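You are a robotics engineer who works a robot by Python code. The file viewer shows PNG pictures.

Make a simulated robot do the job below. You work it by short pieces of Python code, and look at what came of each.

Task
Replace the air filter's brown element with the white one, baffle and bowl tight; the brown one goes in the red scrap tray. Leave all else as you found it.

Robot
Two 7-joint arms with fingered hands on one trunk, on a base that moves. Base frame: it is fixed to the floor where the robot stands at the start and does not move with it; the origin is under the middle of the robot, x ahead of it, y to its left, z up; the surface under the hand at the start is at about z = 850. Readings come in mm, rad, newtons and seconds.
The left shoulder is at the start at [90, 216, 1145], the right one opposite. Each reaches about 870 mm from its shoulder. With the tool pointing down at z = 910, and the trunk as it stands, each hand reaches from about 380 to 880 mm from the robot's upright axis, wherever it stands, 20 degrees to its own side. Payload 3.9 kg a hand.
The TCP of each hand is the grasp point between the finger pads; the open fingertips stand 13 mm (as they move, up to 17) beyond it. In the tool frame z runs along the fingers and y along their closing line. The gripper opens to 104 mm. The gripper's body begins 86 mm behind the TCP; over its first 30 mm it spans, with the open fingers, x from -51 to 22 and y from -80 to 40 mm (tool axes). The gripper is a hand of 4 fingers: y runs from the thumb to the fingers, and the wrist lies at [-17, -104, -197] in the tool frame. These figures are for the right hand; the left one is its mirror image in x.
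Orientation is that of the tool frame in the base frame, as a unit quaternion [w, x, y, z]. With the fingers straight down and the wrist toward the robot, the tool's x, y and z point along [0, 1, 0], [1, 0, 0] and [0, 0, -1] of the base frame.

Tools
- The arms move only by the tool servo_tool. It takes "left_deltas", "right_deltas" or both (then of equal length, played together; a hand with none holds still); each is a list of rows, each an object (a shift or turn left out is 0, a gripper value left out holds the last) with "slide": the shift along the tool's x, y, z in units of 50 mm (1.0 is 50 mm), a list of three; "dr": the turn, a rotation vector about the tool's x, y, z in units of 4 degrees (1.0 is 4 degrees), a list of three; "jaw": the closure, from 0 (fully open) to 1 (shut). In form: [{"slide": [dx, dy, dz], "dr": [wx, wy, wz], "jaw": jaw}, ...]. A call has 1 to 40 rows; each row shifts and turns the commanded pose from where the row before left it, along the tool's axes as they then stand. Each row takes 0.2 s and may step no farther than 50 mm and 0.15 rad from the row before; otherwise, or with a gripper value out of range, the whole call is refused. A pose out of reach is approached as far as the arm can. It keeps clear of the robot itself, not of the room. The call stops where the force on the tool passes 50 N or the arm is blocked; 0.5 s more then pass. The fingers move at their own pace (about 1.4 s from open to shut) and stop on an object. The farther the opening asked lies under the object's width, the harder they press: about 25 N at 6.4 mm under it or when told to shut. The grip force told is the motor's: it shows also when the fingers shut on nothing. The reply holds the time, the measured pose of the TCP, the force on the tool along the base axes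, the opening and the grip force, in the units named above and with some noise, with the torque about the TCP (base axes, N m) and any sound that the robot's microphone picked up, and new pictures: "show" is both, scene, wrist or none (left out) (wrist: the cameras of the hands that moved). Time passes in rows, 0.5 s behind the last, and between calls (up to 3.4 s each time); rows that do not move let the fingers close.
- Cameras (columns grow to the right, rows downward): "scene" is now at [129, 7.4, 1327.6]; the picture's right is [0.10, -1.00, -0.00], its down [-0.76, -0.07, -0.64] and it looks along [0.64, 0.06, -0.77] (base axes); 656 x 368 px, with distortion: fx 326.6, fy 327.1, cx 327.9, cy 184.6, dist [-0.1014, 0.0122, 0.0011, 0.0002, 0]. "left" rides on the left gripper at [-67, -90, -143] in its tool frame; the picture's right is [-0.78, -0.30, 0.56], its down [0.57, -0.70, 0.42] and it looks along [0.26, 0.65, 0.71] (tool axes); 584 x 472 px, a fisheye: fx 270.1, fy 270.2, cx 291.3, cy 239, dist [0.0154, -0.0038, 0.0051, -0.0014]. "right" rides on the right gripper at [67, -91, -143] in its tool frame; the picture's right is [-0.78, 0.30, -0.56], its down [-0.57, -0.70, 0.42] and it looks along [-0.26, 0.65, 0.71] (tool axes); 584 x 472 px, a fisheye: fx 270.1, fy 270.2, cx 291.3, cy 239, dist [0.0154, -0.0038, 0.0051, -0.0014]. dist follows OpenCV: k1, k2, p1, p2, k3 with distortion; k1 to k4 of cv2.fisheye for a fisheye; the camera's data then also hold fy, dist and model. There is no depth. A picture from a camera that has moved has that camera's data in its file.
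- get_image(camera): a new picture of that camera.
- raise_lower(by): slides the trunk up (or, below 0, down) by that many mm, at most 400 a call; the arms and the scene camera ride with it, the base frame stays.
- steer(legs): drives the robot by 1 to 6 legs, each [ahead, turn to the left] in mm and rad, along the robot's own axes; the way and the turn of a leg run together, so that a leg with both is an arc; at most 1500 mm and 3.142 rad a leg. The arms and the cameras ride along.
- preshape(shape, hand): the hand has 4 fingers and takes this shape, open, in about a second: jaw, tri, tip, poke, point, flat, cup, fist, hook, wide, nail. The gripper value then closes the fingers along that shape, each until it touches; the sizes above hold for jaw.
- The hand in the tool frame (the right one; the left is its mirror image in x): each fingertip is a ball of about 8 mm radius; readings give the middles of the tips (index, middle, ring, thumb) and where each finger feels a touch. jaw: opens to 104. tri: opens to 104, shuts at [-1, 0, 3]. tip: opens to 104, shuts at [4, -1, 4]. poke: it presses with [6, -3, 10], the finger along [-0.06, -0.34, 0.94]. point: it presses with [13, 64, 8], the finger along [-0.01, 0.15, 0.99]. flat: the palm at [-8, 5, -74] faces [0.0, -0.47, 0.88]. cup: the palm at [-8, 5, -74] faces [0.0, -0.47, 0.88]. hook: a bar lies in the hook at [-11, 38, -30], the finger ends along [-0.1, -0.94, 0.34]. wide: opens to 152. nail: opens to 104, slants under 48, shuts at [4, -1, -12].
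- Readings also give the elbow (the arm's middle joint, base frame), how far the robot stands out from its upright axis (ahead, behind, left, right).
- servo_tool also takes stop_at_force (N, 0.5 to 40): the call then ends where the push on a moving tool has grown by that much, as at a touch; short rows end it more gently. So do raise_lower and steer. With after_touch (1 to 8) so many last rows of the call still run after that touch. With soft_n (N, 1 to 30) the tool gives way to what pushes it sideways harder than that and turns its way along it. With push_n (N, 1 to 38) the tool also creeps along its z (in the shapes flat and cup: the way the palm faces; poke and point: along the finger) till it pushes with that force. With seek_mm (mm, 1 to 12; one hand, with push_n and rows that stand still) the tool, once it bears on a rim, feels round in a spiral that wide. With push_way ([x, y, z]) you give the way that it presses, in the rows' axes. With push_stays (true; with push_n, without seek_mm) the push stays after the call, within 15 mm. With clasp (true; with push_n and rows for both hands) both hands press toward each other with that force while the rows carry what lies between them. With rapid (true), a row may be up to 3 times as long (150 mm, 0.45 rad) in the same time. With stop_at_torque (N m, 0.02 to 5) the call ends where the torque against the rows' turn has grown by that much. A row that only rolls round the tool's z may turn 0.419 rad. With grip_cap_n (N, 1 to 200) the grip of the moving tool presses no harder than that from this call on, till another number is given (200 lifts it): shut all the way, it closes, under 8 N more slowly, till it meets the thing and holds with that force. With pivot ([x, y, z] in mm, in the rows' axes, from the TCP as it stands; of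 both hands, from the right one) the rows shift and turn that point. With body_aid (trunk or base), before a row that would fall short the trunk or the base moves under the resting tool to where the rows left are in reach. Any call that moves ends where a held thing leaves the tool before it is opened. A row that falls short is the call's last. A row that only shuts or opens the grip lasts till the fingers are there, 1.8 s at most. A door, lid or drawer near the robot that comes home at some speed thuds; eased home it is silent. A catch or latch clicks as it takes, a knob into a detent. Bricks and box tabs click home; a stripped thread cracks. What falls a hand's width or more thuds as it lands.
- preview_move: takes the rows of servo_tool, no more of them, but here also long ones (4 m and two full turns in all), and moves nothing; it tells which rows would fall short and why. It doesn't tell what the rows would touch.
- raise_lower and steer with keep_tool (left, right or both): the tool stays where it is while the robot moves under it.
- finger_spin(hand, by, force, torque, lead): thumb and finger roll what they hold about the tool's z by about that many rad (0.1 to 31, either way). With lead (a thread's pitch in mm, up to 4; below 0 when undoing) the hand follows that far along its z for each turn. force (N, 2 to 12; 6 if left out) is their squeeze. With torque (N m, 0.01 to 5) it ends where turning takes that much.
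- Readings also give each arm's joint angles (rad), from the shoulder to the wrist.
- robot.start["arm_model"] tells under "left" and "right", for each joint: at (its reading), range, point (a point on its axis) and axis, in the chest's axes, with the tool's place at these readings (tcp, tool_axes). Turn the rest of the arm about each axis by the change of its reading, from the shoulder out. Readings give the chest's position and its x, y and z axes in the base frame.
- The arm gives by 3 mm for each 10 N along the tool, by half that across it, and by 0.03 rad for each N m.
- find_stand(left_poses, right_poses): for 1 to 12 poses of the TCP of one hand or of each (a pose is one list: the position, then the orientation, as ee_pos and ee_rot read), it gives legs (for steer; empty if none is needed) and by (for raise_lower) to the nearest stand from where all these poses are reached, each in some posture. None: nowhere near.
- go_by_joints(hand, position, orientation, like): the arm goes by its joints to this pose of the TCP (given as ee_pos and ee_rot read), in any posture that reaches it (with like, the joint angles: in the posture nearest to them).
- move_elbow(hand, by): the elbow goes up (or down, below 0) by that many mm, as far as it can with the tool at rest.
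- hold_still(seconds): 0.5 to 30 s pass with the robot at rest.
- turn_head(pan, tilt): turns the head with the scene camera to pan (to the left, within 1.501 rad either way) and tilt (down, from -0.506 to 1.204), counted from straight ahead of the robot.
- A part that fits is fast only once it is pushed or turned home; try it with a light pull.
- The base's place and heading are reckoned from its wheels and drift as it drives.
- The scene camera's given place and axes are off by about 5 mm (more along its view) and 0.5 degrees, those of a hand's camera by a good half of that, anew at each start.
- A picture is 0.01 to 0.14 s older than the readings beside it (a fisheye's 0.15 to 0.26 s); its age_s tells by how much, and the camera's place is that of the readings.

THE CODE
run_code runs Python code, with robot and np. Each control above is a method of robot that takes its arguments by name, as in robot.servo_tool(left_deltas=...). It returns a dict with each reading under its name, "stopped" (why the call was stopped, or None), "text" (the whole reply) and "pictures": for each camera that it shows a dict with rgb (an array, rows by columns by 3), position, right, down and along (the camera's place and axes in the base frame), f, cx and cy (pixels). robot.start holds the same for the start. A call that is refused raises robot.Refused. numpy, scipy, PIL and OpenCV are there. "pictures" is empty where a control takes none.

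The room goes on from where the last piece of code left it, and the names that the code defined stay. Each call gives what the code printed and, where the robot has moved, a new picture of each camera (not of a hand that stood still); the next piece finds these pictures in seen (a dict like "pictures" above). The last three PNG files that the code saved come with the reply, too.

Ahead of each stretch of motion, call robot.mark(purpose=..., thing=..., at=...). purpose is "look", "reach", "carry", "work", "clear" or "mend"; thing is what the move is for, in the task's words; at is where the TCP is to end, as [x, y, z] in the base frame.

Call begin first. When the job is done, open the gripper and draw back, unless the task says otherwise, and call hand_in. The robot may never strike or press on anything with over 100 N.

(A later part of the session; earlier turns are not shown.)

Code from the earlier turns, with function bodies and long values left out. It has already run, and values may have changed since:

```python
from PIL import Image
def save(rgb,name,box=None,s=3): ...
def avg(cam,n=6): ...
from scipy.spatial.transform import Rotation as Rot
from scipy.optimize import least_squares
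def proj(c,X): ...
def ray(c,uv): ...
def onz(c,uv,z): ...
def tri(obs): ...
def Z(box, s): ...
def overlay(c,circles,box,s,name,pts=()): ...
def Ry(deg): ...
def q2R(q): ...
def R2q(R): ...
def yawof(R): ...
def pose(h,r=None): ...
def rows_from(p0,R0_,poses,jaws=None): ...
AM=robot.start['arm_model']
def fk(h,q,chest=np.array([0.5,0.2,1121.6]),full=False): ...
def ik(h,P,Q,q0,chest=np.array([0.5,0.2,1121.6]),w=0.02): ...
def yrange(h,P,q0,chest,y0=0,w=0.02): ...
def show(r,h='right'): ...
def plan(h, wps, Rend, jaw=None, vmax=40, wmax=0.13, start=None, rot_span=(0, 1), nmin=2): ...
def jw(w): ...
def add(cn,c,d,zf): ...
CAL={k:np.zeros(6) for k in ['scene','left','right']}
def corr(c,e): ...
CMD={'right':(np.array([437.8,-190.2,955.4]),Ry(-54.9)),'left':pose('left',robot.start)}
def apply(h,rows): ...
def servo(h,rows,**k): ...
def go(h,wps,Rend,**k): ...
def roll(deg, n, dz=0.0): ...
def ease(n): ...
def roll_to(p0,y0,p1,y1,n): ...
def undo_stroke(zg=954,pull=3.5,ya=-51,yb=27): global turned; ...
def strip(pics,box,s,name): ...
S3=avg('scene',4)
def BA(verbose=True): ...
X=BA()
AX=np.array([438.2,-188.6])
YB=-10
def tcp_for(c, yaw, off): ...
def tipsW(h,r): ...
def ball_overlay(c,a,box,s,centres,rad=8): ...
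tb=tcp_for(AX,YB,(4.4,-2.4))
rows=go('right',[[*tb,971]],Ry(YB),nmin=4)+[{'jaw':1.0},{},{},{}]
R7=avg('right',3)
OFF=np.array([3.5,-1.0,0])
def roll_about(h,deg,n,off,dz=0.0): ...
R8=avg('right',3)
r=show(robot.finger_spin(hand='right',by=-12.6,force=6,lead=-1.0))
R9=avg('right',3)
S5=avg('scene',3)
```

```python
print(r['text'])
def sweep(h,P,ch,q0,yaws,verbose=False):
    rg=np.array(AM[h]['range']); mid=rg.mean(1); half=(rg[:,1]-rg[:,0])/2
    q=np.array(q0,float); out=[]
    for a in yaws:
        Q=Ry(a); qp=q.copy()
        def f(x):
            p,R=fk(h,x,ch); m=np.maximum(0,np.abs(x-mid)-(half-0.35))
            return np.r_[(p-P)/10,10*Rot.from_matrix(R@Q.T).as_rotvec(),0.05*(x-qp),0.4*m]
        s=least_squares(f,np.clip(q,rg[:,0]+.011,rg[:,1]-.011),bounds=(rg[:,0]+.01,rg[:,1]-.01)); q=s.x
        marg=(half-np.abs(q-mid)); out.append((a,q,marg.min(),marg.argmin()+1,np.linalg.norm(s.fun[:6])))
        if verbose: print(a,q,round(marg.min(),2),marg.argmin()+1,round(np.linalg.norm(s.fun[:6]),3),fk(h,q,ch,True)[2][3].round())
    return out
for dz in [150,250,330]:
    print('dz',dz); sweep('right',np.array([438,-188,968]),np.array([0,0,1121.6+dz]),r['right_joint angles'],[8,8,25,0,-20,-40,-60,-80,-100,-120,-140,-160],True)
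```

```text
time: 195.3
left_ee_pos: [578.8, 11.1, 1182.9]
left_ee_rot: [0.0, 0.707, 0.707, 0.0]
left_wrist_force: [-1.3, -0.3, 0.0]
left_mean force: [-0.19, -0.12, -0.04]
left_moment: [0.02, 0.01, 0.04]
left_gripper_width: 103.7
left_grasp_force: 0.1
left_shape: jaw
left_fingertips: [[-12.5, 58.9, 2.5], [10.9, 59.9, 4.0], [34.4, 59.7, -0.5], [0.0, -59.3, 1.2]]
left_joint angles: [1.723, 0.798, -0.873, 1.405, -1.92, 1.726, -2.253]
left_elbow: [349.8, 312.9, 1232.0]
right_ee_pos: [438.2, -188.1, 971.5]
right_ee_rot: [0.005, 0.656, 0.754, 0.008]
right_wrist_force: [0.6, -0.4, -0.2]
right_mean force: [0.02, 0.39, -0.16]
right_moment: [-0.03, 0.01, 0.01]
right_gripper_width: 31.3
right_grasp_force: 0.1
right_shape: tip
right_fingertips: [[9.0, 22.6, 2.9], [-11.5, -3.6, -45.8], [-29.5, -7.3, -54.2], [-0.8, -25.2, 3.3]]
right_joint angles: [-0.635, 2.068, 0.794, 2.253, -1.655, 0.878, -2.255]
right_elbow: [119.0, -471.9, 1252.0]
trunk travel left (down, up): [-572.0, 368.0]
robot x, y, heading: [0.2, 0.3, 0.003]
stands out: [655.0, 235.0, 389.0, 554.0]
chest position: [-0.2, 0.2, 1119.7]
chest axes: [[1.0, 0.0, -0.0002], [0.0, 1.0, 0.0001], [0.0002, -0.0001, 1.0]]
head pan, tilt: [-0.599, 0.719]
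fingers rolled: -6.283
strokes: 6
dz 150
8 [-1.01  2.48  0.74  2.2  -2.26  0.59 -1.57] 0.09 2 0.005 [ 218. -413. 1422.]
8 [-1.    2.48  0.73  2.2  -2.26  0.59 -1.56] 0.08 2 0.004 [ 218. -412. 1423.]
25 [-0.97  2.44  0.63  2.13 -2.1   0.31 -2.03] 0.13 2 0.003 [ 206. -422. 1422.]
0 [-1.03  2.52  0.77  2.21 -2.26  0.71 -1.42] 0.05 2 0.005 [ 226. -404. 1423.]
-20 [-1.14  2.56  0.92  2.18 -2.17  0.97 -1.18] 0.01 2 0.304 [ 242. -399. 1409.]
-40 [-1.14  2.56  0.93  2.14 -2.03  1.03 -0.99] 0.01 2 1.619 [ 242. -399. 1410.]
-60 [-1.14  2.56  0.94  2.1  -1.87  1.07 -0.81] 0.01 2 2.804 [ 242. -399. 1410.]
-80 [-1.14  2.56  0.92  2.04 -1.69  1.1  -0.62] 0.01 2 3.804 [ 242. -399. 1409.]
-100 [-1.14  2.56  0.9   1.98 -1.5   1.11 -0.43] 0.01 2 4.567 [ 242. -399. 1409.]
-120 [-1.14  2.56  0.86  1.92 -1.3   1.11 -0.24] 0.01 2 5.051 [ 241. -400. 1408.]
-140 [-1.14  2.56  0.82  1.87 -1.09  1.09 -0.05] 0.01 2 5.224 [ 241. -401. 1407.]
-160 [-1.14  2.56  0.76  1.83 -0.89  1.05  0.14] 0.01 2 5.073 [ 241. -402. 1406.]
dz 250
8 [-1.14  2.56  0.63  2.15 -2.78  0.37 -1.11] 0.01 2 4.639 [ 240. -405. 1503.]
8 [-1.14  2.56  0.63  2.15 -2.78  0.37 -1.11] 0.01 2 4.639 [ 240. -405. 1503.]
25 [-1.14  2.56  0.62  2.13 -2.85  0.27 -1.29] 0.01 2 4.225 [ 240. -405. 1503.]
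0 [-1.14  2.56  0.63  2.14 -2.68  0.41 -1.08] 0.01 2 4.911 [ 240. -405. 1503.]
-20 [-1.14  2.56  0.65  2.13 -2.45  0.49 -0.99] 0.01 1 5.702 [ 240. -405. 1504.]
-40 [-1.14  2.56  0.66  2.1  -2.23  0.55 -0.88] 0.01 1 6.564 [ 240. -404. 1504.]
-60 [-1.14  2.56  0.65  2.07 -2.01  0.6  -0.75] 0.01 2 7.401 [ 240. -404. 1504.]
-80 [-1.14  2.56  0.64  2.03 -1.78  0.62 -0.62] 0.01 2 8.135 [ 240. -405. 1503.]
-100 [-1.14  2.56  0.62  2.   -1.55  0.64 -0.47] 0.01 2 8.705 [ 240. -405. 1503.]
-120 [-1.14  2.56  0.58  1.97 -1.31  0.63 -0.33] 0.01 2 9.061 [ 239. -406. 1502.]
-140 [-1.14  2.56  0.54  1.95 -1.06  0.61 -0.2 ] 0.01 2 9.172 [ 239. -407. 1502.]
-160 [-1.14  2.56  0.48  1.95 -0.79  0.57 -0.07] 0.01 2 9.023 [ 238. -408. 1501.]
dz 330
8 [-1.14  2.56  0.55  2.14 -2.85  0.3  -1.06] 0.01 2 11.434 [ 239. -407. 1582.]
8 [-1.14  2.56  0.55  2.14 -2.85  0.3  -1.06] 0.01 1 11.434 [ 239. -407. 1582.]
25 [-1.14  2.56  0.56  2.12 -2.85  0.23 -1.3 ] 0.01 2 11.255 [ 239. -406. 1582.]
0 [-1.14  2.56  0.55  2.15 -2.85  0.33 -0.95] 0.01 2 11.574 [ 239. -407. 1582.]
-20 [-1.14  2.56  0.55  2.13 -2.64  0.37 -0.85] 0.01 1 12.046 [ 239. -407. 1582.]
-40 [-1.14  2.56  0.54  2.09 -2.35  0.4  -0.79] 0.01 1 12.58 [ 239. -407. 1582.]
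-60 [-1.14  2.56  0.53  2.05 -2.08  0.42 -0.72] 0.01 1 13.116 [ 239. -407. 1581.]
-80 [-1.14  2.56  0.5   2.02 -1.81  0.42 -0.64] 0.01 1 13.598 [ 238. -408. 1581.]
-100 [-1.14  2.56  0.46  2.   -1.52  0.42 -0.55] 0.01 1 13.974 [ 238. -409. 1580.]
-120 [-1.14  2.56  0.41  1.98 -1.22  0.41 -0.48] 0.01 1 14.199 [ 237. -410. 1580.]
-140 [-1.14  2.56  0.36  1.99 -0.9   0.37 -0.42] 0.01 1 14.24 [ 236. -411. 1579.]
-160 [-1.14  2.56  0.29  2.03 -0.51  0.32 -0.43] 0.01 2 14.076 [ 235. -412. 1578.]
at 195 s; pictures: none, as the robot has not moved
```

```python
for dz in [0,150,230,300]:
    print('dz',dz); sweep('right',np.array([438,-188,968]),np.array([0,0,1121.6+dz]),[0.1,1.1,-0.1,2.3,-2.2,1.4,-2.5],[8,25,0,-20,-40,-60,-80,-100,-120,-140,-160],True)
print('left'); sweep('left',np.array([438,-188,968]),np.array([0,0,1121.6]),r['left_joint angles'],[0,10,-20,-40,-60,-80,-100,-120,-140],True);
print('left'); sweep('left',np.array([438,-188,968]),np.array([0,0,1121.6]),r['left_joint angles'],[0,20,40,60],True);
```

```text
dz 0
8 [ 0.35  1.29 -0.05  2.33 -1.99  1.48 -2.43] 0.19 4 0.002 [ 161. -494. 1059.]
25 [ 0.3   1.57 -0.11  2.25 -1.68  1.1  -2.75] 0.25 7 0.003 [ 131. -508. 1130.]
0 [ 0.51  1.44 -0.23  2.35 -1.97  1.44 -2.19] 0.17 4 0.003 [ 167. -499. 1110.]
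-20 [ 0.83  1.41 -0.52  2.35 -2.05  1.68 -1.76] 0.16 4 0.003 [ 207. -485. 1129.]
-40 [ 1.48  1.43 -1.22  2.29 -1.92  1.72 -1.29] 0.22 4 0.002 [ 240. -456. 1210.]
-60 [ 1.95  1.29 -1.75  2.17 -1.71  1.69 -0.91] 0.32 6 0.001 [ 262. -411. 1276.]
-80 [ 2.14  1.13 -2.    2.03 -1.48  1.67 -0.64] 0.34 6 0.0 [ 274. -370. 1310.]
-100 [ 2.21  1.02 -2.15  1.89 -1.25  1.67 -0.43] 0.34 6 0.0 [ 283. -341. 1325.]
-120 [ 2.21  0.97 -2.23  1.78 -1.06  1.68 -0.23] 0.32 6 0.0 [ 290. -329. 1325.]
-140 [ 2.16  0.98 -2.24  1.69 -0.9   1.71  0.  ] 0.29 6 0.001 [ 296. -335. 1313.]
-160 [ 2.1   1.02 -2.24  1.64 -0.77  1.71  0.24] 0.3 6 0.001 [ 297. -350. 1300.]
dz 150
8 [ 0.06  1.12 -0.24  2.29 -2.41  1.23 -2.48] 0.22 4 0.002 [ 113. -479. 1140.]
25 [ 0.25  1.44 -0.49  2.22 -2.09  0.85 -2.68] 0.3 4 0.001 [ 133. -504. 1231.]
0 [ 0.25  1.26 -0.44  2.32 -2.44  1.25 -2.16] 0.19 4 0.002 [ 144. -491. 1184.]
-20 [ 0.49  1.23 -0.67  2.33 -2.53  1.52 -1.73] 0.18 4 0.002 [ 188. -479. 1192.]
-40 [ 0.93  1.22 -1.1   2.25 -2.41  1.7  -1.23] 0.26 4 0.001 [ 252. -456. 1240.]
-60 [ 1.39  1.12 -1.57  2.11 -2.12  1.69 -0.76] 0.31 6 0.001 [ 306. -411. 1306.]
-80 [ 1.57  1.   -1.78  1.95 -1.85  1.67 -0.46] 0.34 6 0.0 [ 330. -376. 1335.]
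-100 [ 1.63  0.94 -1.86  1.81 -1.62  1.66 -0.24] 0.34 6 0.0 [ 340. -357. 1343.]
-120 [ 1.63  0.91 -1.9   1.69 -1.41  1.66 -0.05] 0.35 6 0.0 [ 343. -351. 1341.]
-140 [ 1.6   0.92 -1.9   1.59 -1.25  1.66  0.15] 0.35 6 0.0 [ 342. -357. 1332.]
-160 [ 1.55  0.96 -1.88  1.53 -1.1   1.62  0.36] 0.38 6 0.0 [ 336. -370. 1323.]
dz 230
8 [ 0.08  1.13 -0.48  2.18 -2.57  1.03 -2.38] 0.29 5 0.002 [ 115. -478. 1219.]
25 [ 0.24  1.32 -0.67  2.1  -2.29  0.74 -2.66] 0.34 7 0.001 [ 138. -495. 1272.]
0 [ 0.37  1.27 -0.78  2.21 -2.63  1.08 -2.  ] 0.24 5 0.004 [ 162. -486. 1266.]
-20 [ 0.89  1.25 -1.32  2.21 -2.62  1.31 -1.4 ] 0.24 5 0.003 [ 239. -464. 1315.]
-40 [ 1.01  1.12 -1.41  2.13 -2.53  1.55 -1.08] 0.34 5 0.0 [ 274. -437. 1310.]
-60 [ 1.14  1.01 -1.52  1.99 -2.33  1.67 -0.76] 0.33 6 0.0 [ 307. -406. 1319.]
-80 [ 1.31  0.91 -1.68  1.83 -2.05  1.67 -0.45] 0.33 6 0.0 [ 334. -374. 1341.]
-100 [ 1.36  0.85 -1.75  1.69 -1.81  1.67 -0.23] 0.34 6 0.0 [ 345. -355. 1348.]
-120 [ 1.37  0.82 -1.76  1.56 -1.61  1.66 -0.04] 0.35 6 0.0 [ 348. -350. 1346.]
-140 [ 1.32  0.83 -1.74  1.45 -1.45  1.66  0.16] 0.35 6 0.0 [ 344. -355. 1336.]
-160 [ 1.27  0.87 -1.69  1.38 -1.3   1.63  0.36] 0.38 6 0.0 [ 336. -367. 1327.]
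dz 300
8 [ 0.05  1.01 -0.57  2.03 -2.72  0.91 -2.41] 0.14 5 0.007 [ 107. -460. 1257.]
25 [ 0.24  1.2  -0.79  1.95 -2.43  0.64 -2.66] 0.34 7 0.001 [ 142. -481. 1307.]
0 [ 0.35  1.16 -0.91  2.07 -2.79  0.98 -1.95] 0.07 5 0.009 [ 165. -473. 1304.]
-20 [ 1.24  1.05 -1.87  2.03 -2.69  1.16 -1.05] 0.18 5 0.005 [ 306. -411. 1408.]
-40 [ 1.23  0.94 -1.82  1.94 -2.52  1.36 -0.83] 0.35 5 0.0 [ 321. -389. 1394.]
-60 [ 1.18  0.87 -1.73  1.82 -2.36  1.51 -0.65] 0.49 6 0.0 [ 327. -375. 1374.]
-80 [ 1.13  0.81 -1.64  1.68 -2.2   1.63 -0.47] 0.38 6 0.0 [ 329. -363. 1356.]
-100 [ 1.14  0.75 -1.64  1.53 -2.    1.66 -0.27] 0.34 6 0.0 [ 336. -349. 1353.]
-120 [ 1.15  0.73 -1.64  1.4  -1.8   1.66 -0.07] 0.34 6 0.0 [ 339. -342. 1350.]
-140 [ 1.11  0.73 -1.6   1.28 -1.63  1.66  0.11] 0.35 6 0.0 [ 335. -344. 1343.]
-160 [ 1.05  0.75 -1.53  1.21 -1.5   1.64  0.31] 0.37 6 0.0 [ 326. -354. 1333.]
left
0 [ 1.69  0.27 -1.2   1.57 -2.11  1.66 -1.56] 0.34 6 0.0 [ 375.  169. 1176.]
10 [ 1.82  0.24 -1.31  1.49 -1.98  1.67 -1.38] 0.34 6 0.0 [ 366.  149. 1208.]
-20 [ 1.75  0.41 -1.29  1.66 -1.99  1.36 -1.82] 0.65 6 0.0 [ 375.  203. 1202.]
-40 [ 1.67  0.5  -1.27  1.69 -1.92  1.16 -2.21] 0.79 7 0.0 [ 377.  234. 1186.]
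-60 [ 1.64  0.56 -1.3   1.64 -1.7   0.96 -2.69] 0.31 7 0.001 [ 376.  252. 1183.]
-80 [ 1.65  0.58 -1.35  1.63 -1.57  0.86 -2.99] 0.01 7 1.424 [ 375.  257. 1186.]
-100 [ 1.87  0.63 -1.58  1.75 -1.57  0.59 -2.99] 0.01 7 4.36 [ 360.  254. 1247.]
-120 [ 2.49  0.11 -2.29  1.27 -2.56 -1.01 -1.66] 0.27 3 0.002 [ 268.   77. 1335.]
-140 [ 2.42 -0.   -2.32  1.05 -2.6  -1.29 -1.87] 0.24 3 0.001 [ 277.   55. 1305.]
left
0 [ 1.69  0.27 -1.2   1.57 -2.11  1.66 -1.56] 0.34 6 0.0 [ 375.  169. 1176.]
20 [ 1.93  0.2  -1.41  1.4  -1.84  1.67 -1.22] 0.34 6 0.0 [ 354.  127. 1231.]
40 [ 2.13  0.09 -1.62  1.2  -1.51  1.67 -0.99] 0.33 6 0.0 [ 323.   85. 1263.]
60 [ 2.29 -0.05 -1.88  0.99 -1.09  1.68 -0.84] 0.33 6 0.001 [ 289.   44. 1275.]
at 195 s; pictures: none, as the robot has not moved
```

```python
CMD['right']=pose('right')
AX=np.array([438.2,-188.7]); bturn=18+360
p,R=CMD['right']
r=servo('right',plan('right',[[*AX,984]],Ry(-50),start=(p,R),jaw=jw(45),wmax=0.145))
r=show(robot.preshape(shape='tri',hand='right'))
r=servo('right',[{'jaw':jw(42)}]+go('right',[[*AX,972]],Ry(-50),nmin=3)+[{}])
print(r['right_fingertips'])
R10=avg('right',3)
c=corr(R10,CAL['right']); box=(135,215,365,400); h=X['hole']+[0,0,1]
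a=overlay(c,[(*h,14),(h[0],h[1],h[2]-12,19.5)],box,5,None,pts=[X[k] for k in ['FL','BL','BR','FR']])
T=tipsW('right',r); Image.fromarray(ball_overlay(c,a,box,5,[T[0],T[1],T[3]])).save('a.png')
```

```text
t=197.7 right p=[ 437.1 -188.4  985.8] yaw=-49.9 z=[0.001, 0.004, -1.0] F=[0.5, 0.3, -0.5] M=[0.0, -0.02, 0.0] w=45.9 g=0.0 stop=None
    right joints allow a turn about the tool's z of: [0.349, -1.396]
    cmd [ 438.2 -188.7  984. ] -50.0
t=198.6 right p=[ 437.3 -188.3  986. ] yaw=-49.5 z=[0.001, -0.002, -1.0] F=[-0.3, 0.0, 0.3] M=[0.0, 0.0, -0.01] w=101.7 g=0.1 stop=None
t=201.1 right p=[ 436.9 -189.6  972.6] yaw=-49.5 z=[0.001, -0.002, -1.0] F=[-0.5, -0.4, 0.4] M=[0.0, -0.03, 0.03] w=41.8 g=0.1 stop=None
    right joints allow a turn about the tool's z of: [0.349, -1.396]
    cmd [ 438.2 -188.7  972. ] -50.0
[[9.4, 28.9, 3.8], [-10.7, 27.5, 4.1], [-29.5, -7.3, -54.2], [0.0, -30.2, 3.6]]
at 201 s; pictures: scene, right, a.png
```

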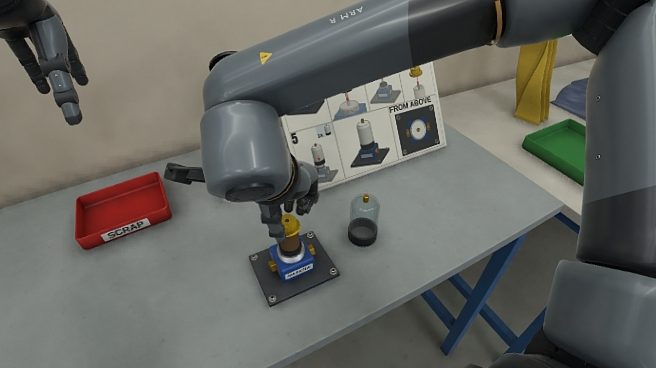

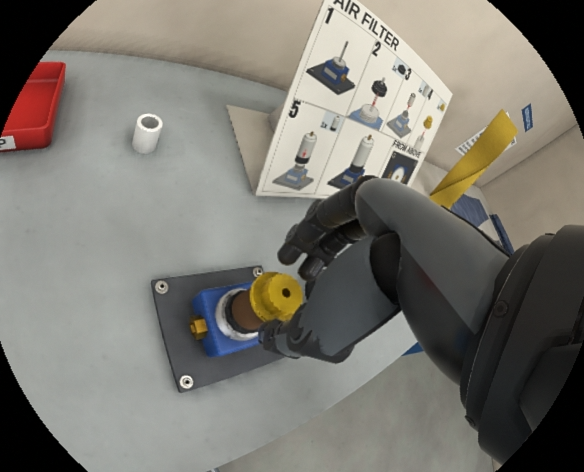

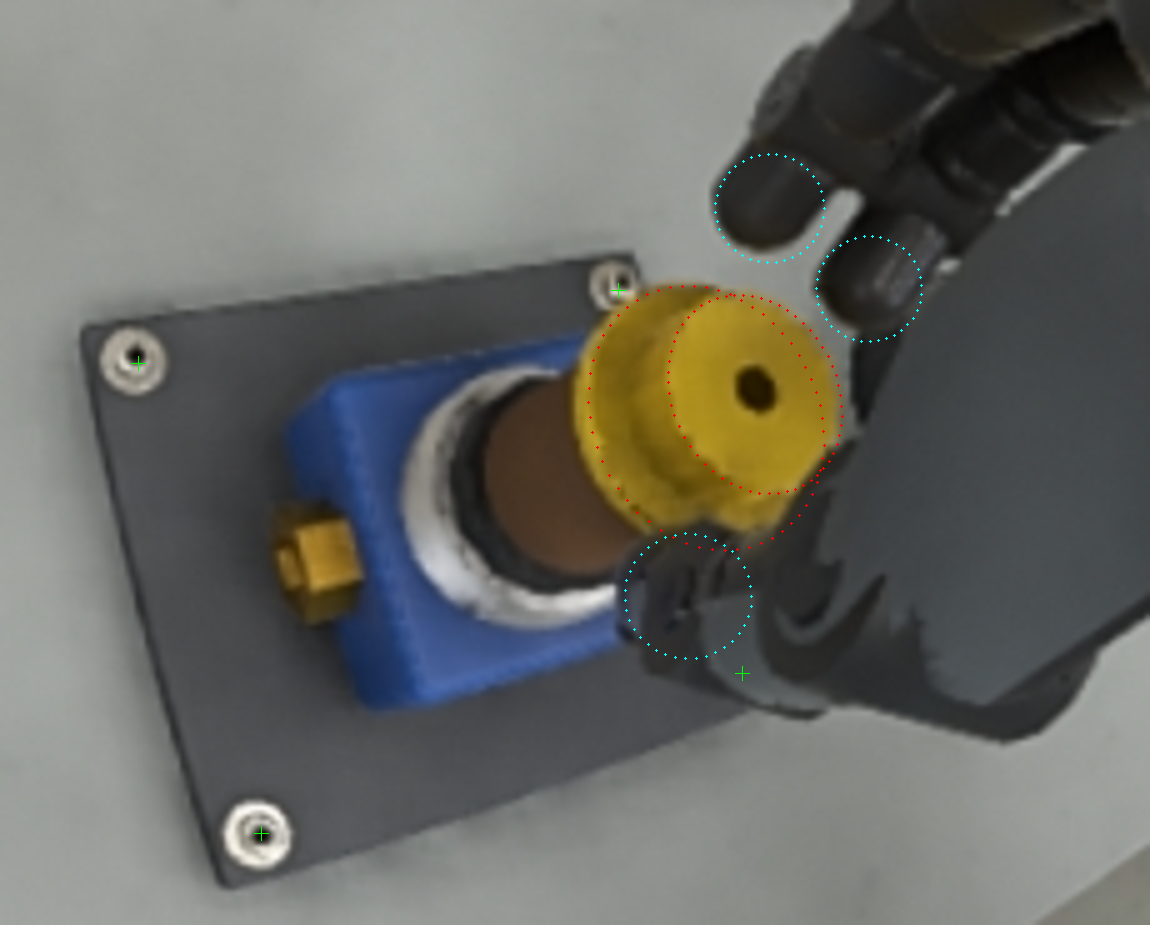

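```python
rows=[{'jaw':1.0}]+roll_to([*AX,972],-50,[*AX,974.5],27,6)+[{},{},{}]
r=servo('right',rows,grip_cap_n=15); bturn+=77
print(r['right_fingertips'])
R11=avg('right',2)
def baffle_undo(zg,pull=2.5,ya=-50,yb=27):
    global bturn
    p,R=CMD['right']
    rows=[{'jaw':jw(36)}]+roll_to(p,yawof(R),[*AX,zg],ya,5)
    rows+=[{'jaw':1.0}]+roll_to([*AX,zg],ya,[*AX,zg+pull],yb,6)+[{},{},{}]
    r=servo('right',rows); bturn+=yb-ya; print('turned',bturn); return r
save(R11['rgb'],'a.png',(200,220,360,380),6)
```

```text
t=204.3 right p=[ 438.3 -189.9  974.3] yaw=26.9 z=[0.006, 0.006, -1.0] F=[-0.8, -3.2, -3.8] M=[-0.01, 0.02, -0.01] w=19.4 g=15.2 stop=None
    left_mean force: [0.2, 0.26, -0.1]
    right_mean force: [-1.2, -3.29, -3.53]
    right_touch: [[5.9, 12.7, 4.6], [-7.9, 10.4, 3.9], -, [-1.5, -14.1, 1.3]]
    right joints allow a turn about the tool's z of: [1.571, 0.0]
    cmd [ 438.2 -188.7  974.5] 27.0
[[7.7, 18.3, 4.5], [-10.4, 16.0, 3.5], [-30.0, -4.7, -63.8], [-0.3, -18.8, 1.6]]
at 204 s; pictures: scene, right, a.png
```

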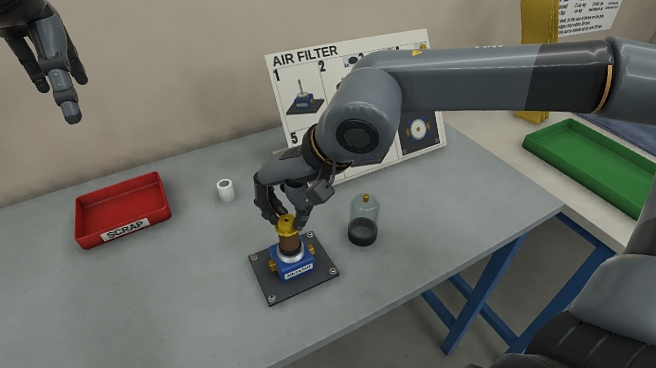

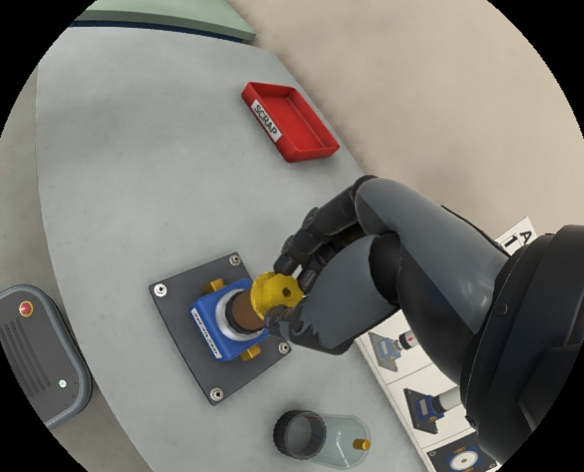

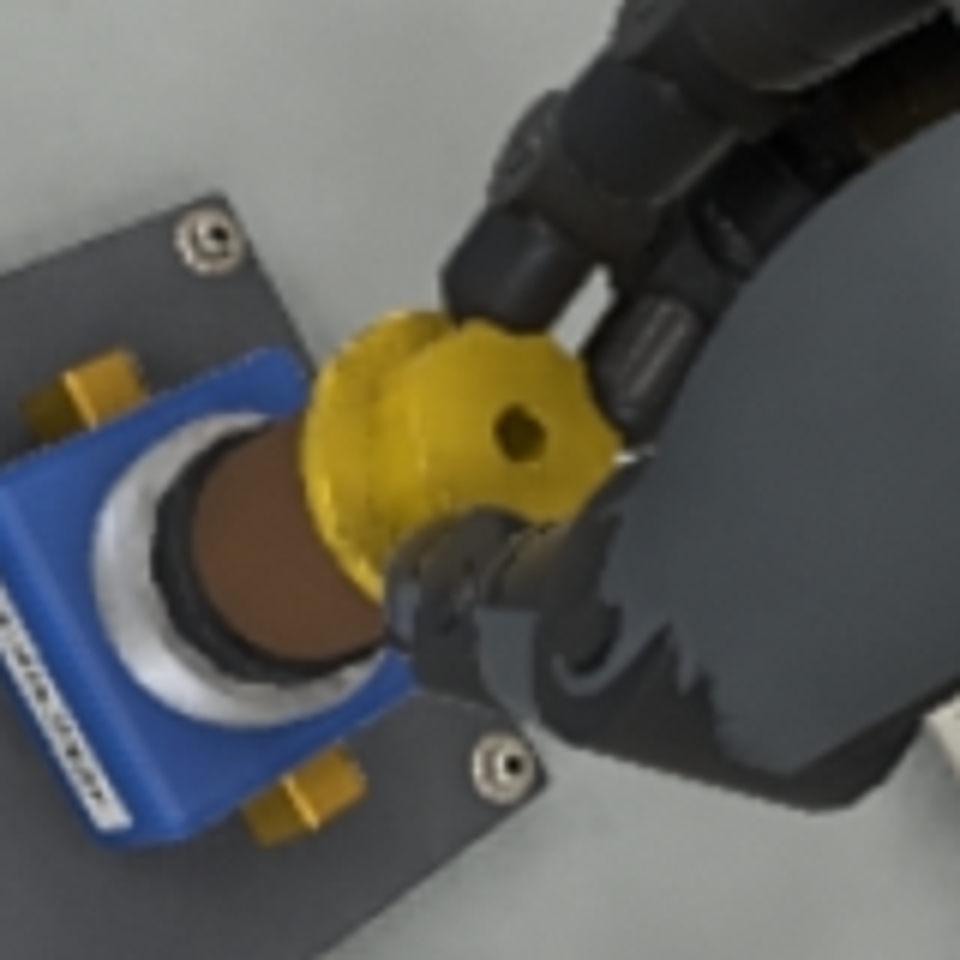

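```python
AX=np.array([438.0,-189.3])
Sx=[]
for i in range(6):
    r=baffle_undo(971.5+(bturn-455)/360*1.0,pull=3)
    if r['stopped'] or r['right_mean force'][2]>-1.3: break
S6=avg('scene',4)
strip([S3,S5,S6],(265,200,315,270),9,'a.png')
```

```text
t=210.3 right p=[ 438.1 -190.4  974.6] yaw=26.8 z=[0.005, -0.003, -1.0] F=[1.0, -1.7, -4.6] M=[-0.02, 0.01, -0.02] w=19.8 g=15.4 stop=None
    left_mean force: [0.12, -0.12, -0.28]
    right_mean force: [0.77, -0.53, -4.15]
    right_touch: [[6.2, 13.9, 4.0], [-9.1, 11.2, 3.9], -, [-0.5, -12.2, 2.0]]
    right joints allow a turn about the tool's z of: [1.571, 0.0]
    cmd [ 438.  -189.3  974.5] 27.0
turned 532
t=216.7 right p=[ 438.5 -189.9  974.6] yaw=27.1 z=[0.002, 0.003, -1.0] F=[1.7, -1.3, -5.1] M=[0.02, -0.03, -0.03] w=18.2 g=15.2 stop=None
    left_mean force: [-0.26, 0.31, -0.29]
    right_mean force: [1.19, -1.9, -4.21]
    right_touch: [[6.4, 11.5, 4.6], [-8.1, 10.9, 4.2], -, [-0.8, -14.4, 3.5]]
    right joints allow a turn about the tool's z of: [1.571, 0.0]
    cmd [ 438.   -189.3   974.71] 27.0
turned 609
t=222.5 right p=[ 438.  -190.1  974.5] yaw=27.0 z=[0.003, -0.002, -1.0] F=[2.3, 1.3, -2.0] M=[0.03, -0.01, -0.04] w=19.5 g=14.8 stop=None
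    left_mean force: [0.49, -0.14, 0.26]
    right_mean force: [2.8, 0.8, -2.49]
    right_touch: [[5.9, 14.0, 4.1], [-8.5, 10.8, 3.5], -, [0.5, -12.8, 2.3]]
    right joints allow a turn about the tool's z of: [1.745, 0.0]
    cmd [ 438.   -189.3   974.93] 27.0
turned 686
t=227.7 right p=[ 439.1 -189.8  973.5] yaw=27.3 z=[0.003, -0.002, -1.0] F=[0.5, -3.5, -3.6] M=[0.0, 0.01, -0.04] w=18.7 g=14.9 stop=None
    left_mean force: [0.24, 0.08, 0.15]
    right_mean force: [-0.16, -2.8, -4.16]
    right_touch: [[6.8, 13.6, 4.1], [-7.0, 9.8, 4.4], -, [1.0, -13.9, 3.9]]
    right joints allow a turn about the tool's z of: [1.571, 0.0]
    cmd [ 438.   -189.3   975.14] 27.0
turned 763
t=233.9 right p=[ 438.6 -188.6  974.5] yaw=27.1 z=[0.005, 0.004, -1.0] F=[-1.6, 0.5, -4.5] M=[0.0, -0.01, -0.02] w=17.6 g=14.9 stop=None
    left_mean force: [0.12, -0.18, -0.2]
    right_mean force: [-1.15, 0.22, -4.9]
    right_touch: [[5.5, 12.8, 3.8], [-8.0, 11.0, 4.1], -, [0.3, -12.4, 2.9]]
    right joints allow a turn about the tool's z of: [1.571, 0.0]
    cmd [ 438.   -189.3   975.36] 27.0
turned 840
t=240.3 right p=[ 439.2 -190.7  974.4] yaw=27.1 z=[0.003, -0.002, -1.0] F=[-1.3, -2.2, -4.3] M=[-0.01, 0.04, 0.0] w=20.4 g=14.5 stop=None
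    left_mean force: [-0.11, 0.02, -0.22]
    right_mean force: [-1.56, -2.69, -3.65]
    right_touch: [[7.1, 13.9, 2.6], [-6.9, 11.3, 2.2], -, [1.1, -13.0, 3.1]]
    right joints allow a turn about the tool's z of: [1.571, 0.0]
    cmd [ 438.   -189.3   975.57] 27.0
turned 917
at 240 s; pictures: scene, a.png
```

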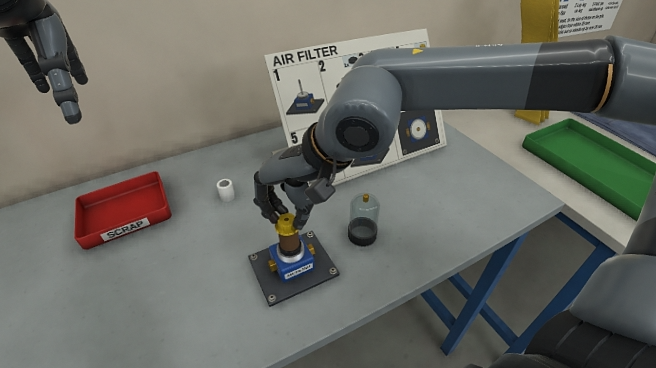

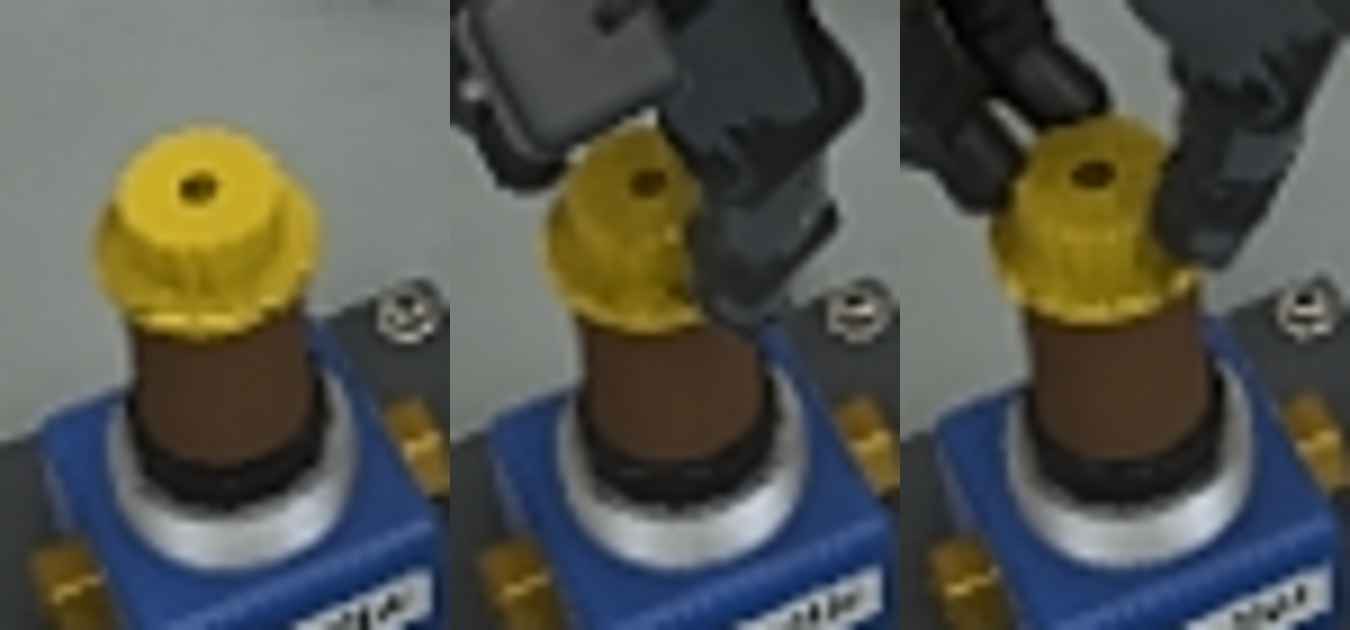

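```python
for i in range(8):
    r=baffle_undo(972+(bturn-455)/360*1.0,pull=3)
    if r['stopped'] or r['right_mean force'][2]>-1.3: break
S6=avg('scene',4)
strip([S3,S5,S6],(265,200,315,270),9,'a.png')
```

```text
t=246.3 right p=[ 437.1 -190.5  976.1] yaw=26.8 z=[0.0, 0.0, -1.0] F=[1.4, -0.4, -3.3] M=[0.0, 0.0, -0.02] w=19.5 g=14.7 stop=None
    left_mean force: [-0.13, 0.06, -0.14]
    right_mean force: [1.23, -0.15, -3.99]
    right_touch: [[5.6, 13.4, 3.4], [-7.9, 12.2, 3.9], -, [0.0, -12.0, 3.3]]
    right joints allow a turn about the tool's z of: [1.745, 0.0]
    cmd [ 438.   -189.3   976.28] 27.0
turned 994
t=251.5 right p=[ 437.6 -191.8  976.4] yaw=27.5 z=[0.004, -0.0, -1.0] F=[3.0, -3.0, -4.3] M=[0.0, -0.07, -0.04] w=17.2 g=15.0 stop=None
    left_mean force: [0.24, -0.17, 0.18]
    right_mean force: [3.16, -1.88, -4.5]
    right_touch: [[7.6, 13.2, 4.3], [-6.7, 10.9, 4.2], -, [-0.6, -12.8, 2.7]]
    right joints allow a turn about the tool's z of: [1.745, 0.0]
    cmd [ 438.  -189.3  976.5] 27.0
turned 1071
t=258.3 right p=[ 437.7 -189.2  975.8] yaw=27.3 z=[0.005, 0.001, -1.0] F=[1.6, -0.5, -3.6] M=[0.01, 0.0, -0.05] w=20.5 g=14.8 stop=None
    left_mean force: [-0.21, 0.14, -0.02]
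    right_mean force: [0.36, -0.67, -3.25]
    right_touch: [[6.1, 12.6, 3.1], [-7.9, 11.8, 3.0], -, [-0.1, -12.4, 2.5]]
    right joints allow a turn about the tool's z of: [1.745, 0.0]
    cmd [ 438.   -189.3   976.71] 27.0
turned 1148
t=263.7 right p=[ 437.7 -190.2  975.7] yaw=27.1 z=[0.001, 0.002, -1.0] F=[-1.4, -0.9, -2.9] M=[0.01, 0.0, -0.03] w=19.9 g=14.9 stop=None
    left_mean force: [-0.03, -0.12, 0.11]
    right_mean force: [-1.41, -0.23, -3.18]
    right_touch: [[6.4, 12.8, 4.5], [-6.5, 12.7, 4.1], -, [1.2, -12.5, 3.2]]
    right joints allow a turn about the tool's z of: [1.745, 0.0]
    cmd [ 438.   -189.3   976.92] 27.0
turned 1225
t=268.9 right p=[ 438.4 -190.1  976.6] yaw=27.3 z=[0.0, 0.004, -1.0] F=[0.4, -2.6, -6.6] M=[-0.02, 0.05, -0.01] w=19.9 g=15.1 stop=None
    left_mean force: [-0.22, -0.19, 0.02]
    right_mean force: [0.81, -1.82, -6.88]
    right_touch: [[5.9, 13.0, 4.4], [-7.9, 10.3, 3.2], -, [-1.0, -12.6, 3.2]]
    right joints allow a turn about the tool's z of: [1.745, 0.0]
    cmd [ 438.   -189.3   977.14] 27.0
turned 1302
t=275.6 right p=[ 438.5 -190.4  976.1] yaw=27.5 z=[0.002, -0.001, -1.0] F=[0.4, -2.0, -5.5] M=[0.02, -0.02, -0.05] w=18.1 g=15.1 stop=None
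    left_mean force: [0.08, 0.28, -0.09]
    right_mean force: [0.02, -2.12, -5.22]
    right_touch: [[7.0, 12.5, 3.8], [-6.7, 10.0, 2.6], -, [0.8, -12.4, 2.4]]
    right joints allow a turn about the tool's z of: [1.745, 0.0]
    cmd [ 438.   -189.3   977.35] 27.0
turned 1379
t=281.1 right p=[ 437.5 -190.6  977.8] yaw=27.3 z=[0.007, 0.003, -1.0] F=[0.5, -3.8, -4.0] M=[-0.02, 0.01, 0.0] w=20.7 g=15.1 stop=None
    left_mean force: [0.29, -0.22, -0.04]
    right_mean force: [-0.76, -3.89, -2.91]
    right_touch: [[6.2, 13.4, 4.0], [-6.8, 11.6, 3.9], -, [-1.0, -11.2, 3.7]]
    right joints allow a turn about the tool's z of: [1.745, 0.0]
    cmd [ 438.   -189.3   977.57] 27.0
turned 1456
t=286.6 right p=[ 439.  -190.9  979.4] yaw=27.5 z=[0.0, 0.0, -1.0] F=[-1.5, -0.7, -0.2] M=[0.0, 0.02, -0.01] w=22.3 g=10.2 stop=None
    left_mean force: [0.04, 0.2, -0.27]
    right_mean force: [-0.76, 0.1, 0.05]
    right_touch: [[5.3, 13.6, 2.3], [-7.7, 10.6, 3.2], -, [-0.1, -13.5, 1.9]]
    right joints allow a turn about the tool's z of: [1.745, 0.0]
    cmd [ 438.   -189.3   977.78] 27.0
turned 1533
at 287 s; pictures: scene, right, a.png
```

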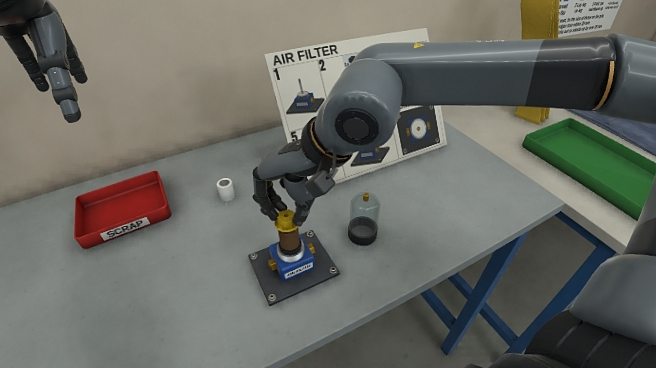

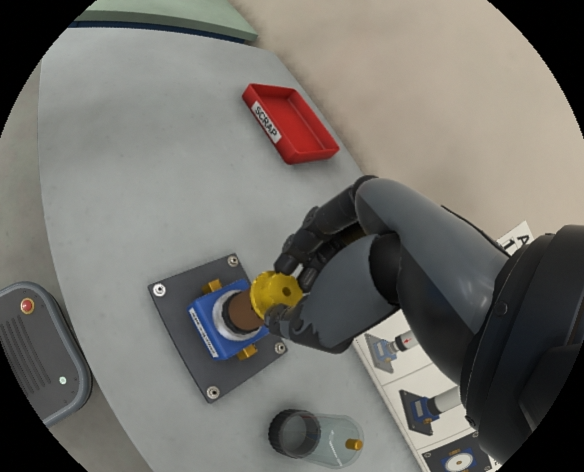

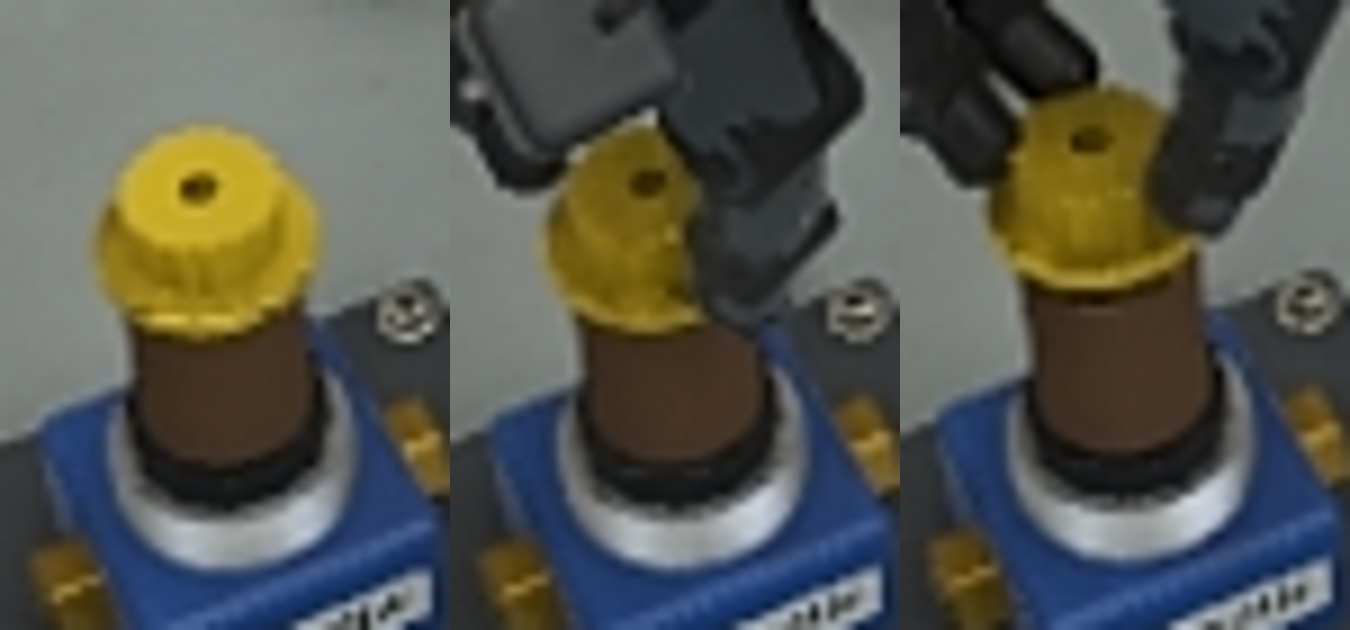

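```python
R12=avg('right',4); baffle_off=(pose('right'),r['right_fingertips'],CMD['right'])
W=np.array([425.,-345.,1015.])
robot.mark(purpose="carry", thing="baffle: off the stem, held aside", at=W.tolist())
p,R=CMD['right']
up=[(p+[0,0,z],R) for z in [4,11,20]]
rows=rows_from(p,R,up)+plan('right',[[437,-205,1012],W],Ry(5),start=up[-1],vmax=32)
r=servo('right',rows)
R13=avg('right',4); S7=avg('scene',4)
save(R13['rgb'],'a.png',(40,90,240,310),5)
save(S7['rgb'],'b.png',(255,195,335,295),10)
strip([R12,R13],(230,245,330,345),6,'c.png')
```

```text
t=289.2 right p=[ 424.6 -346.4 1018.8] yaw=5.4 z=[0.0, -0.006, -1.0] F=[0.2, 0.7, -0.6] M=[-0.01, 0.01, 0.01] w=19.9 g=11.1 stop=None
    right_touch: [[5.8, 13.7, 3.9], [-8.4, 12.3, 2.1], -, [-0.6, -12.4, 2.9]]
    right joints allow a turn about the tool's z of: [5.934, 0.0]
    cmd [ 425. -345. 1015.] 5.0
at 289 s; pictures: scene, right, a.png, b.png, c.png
```

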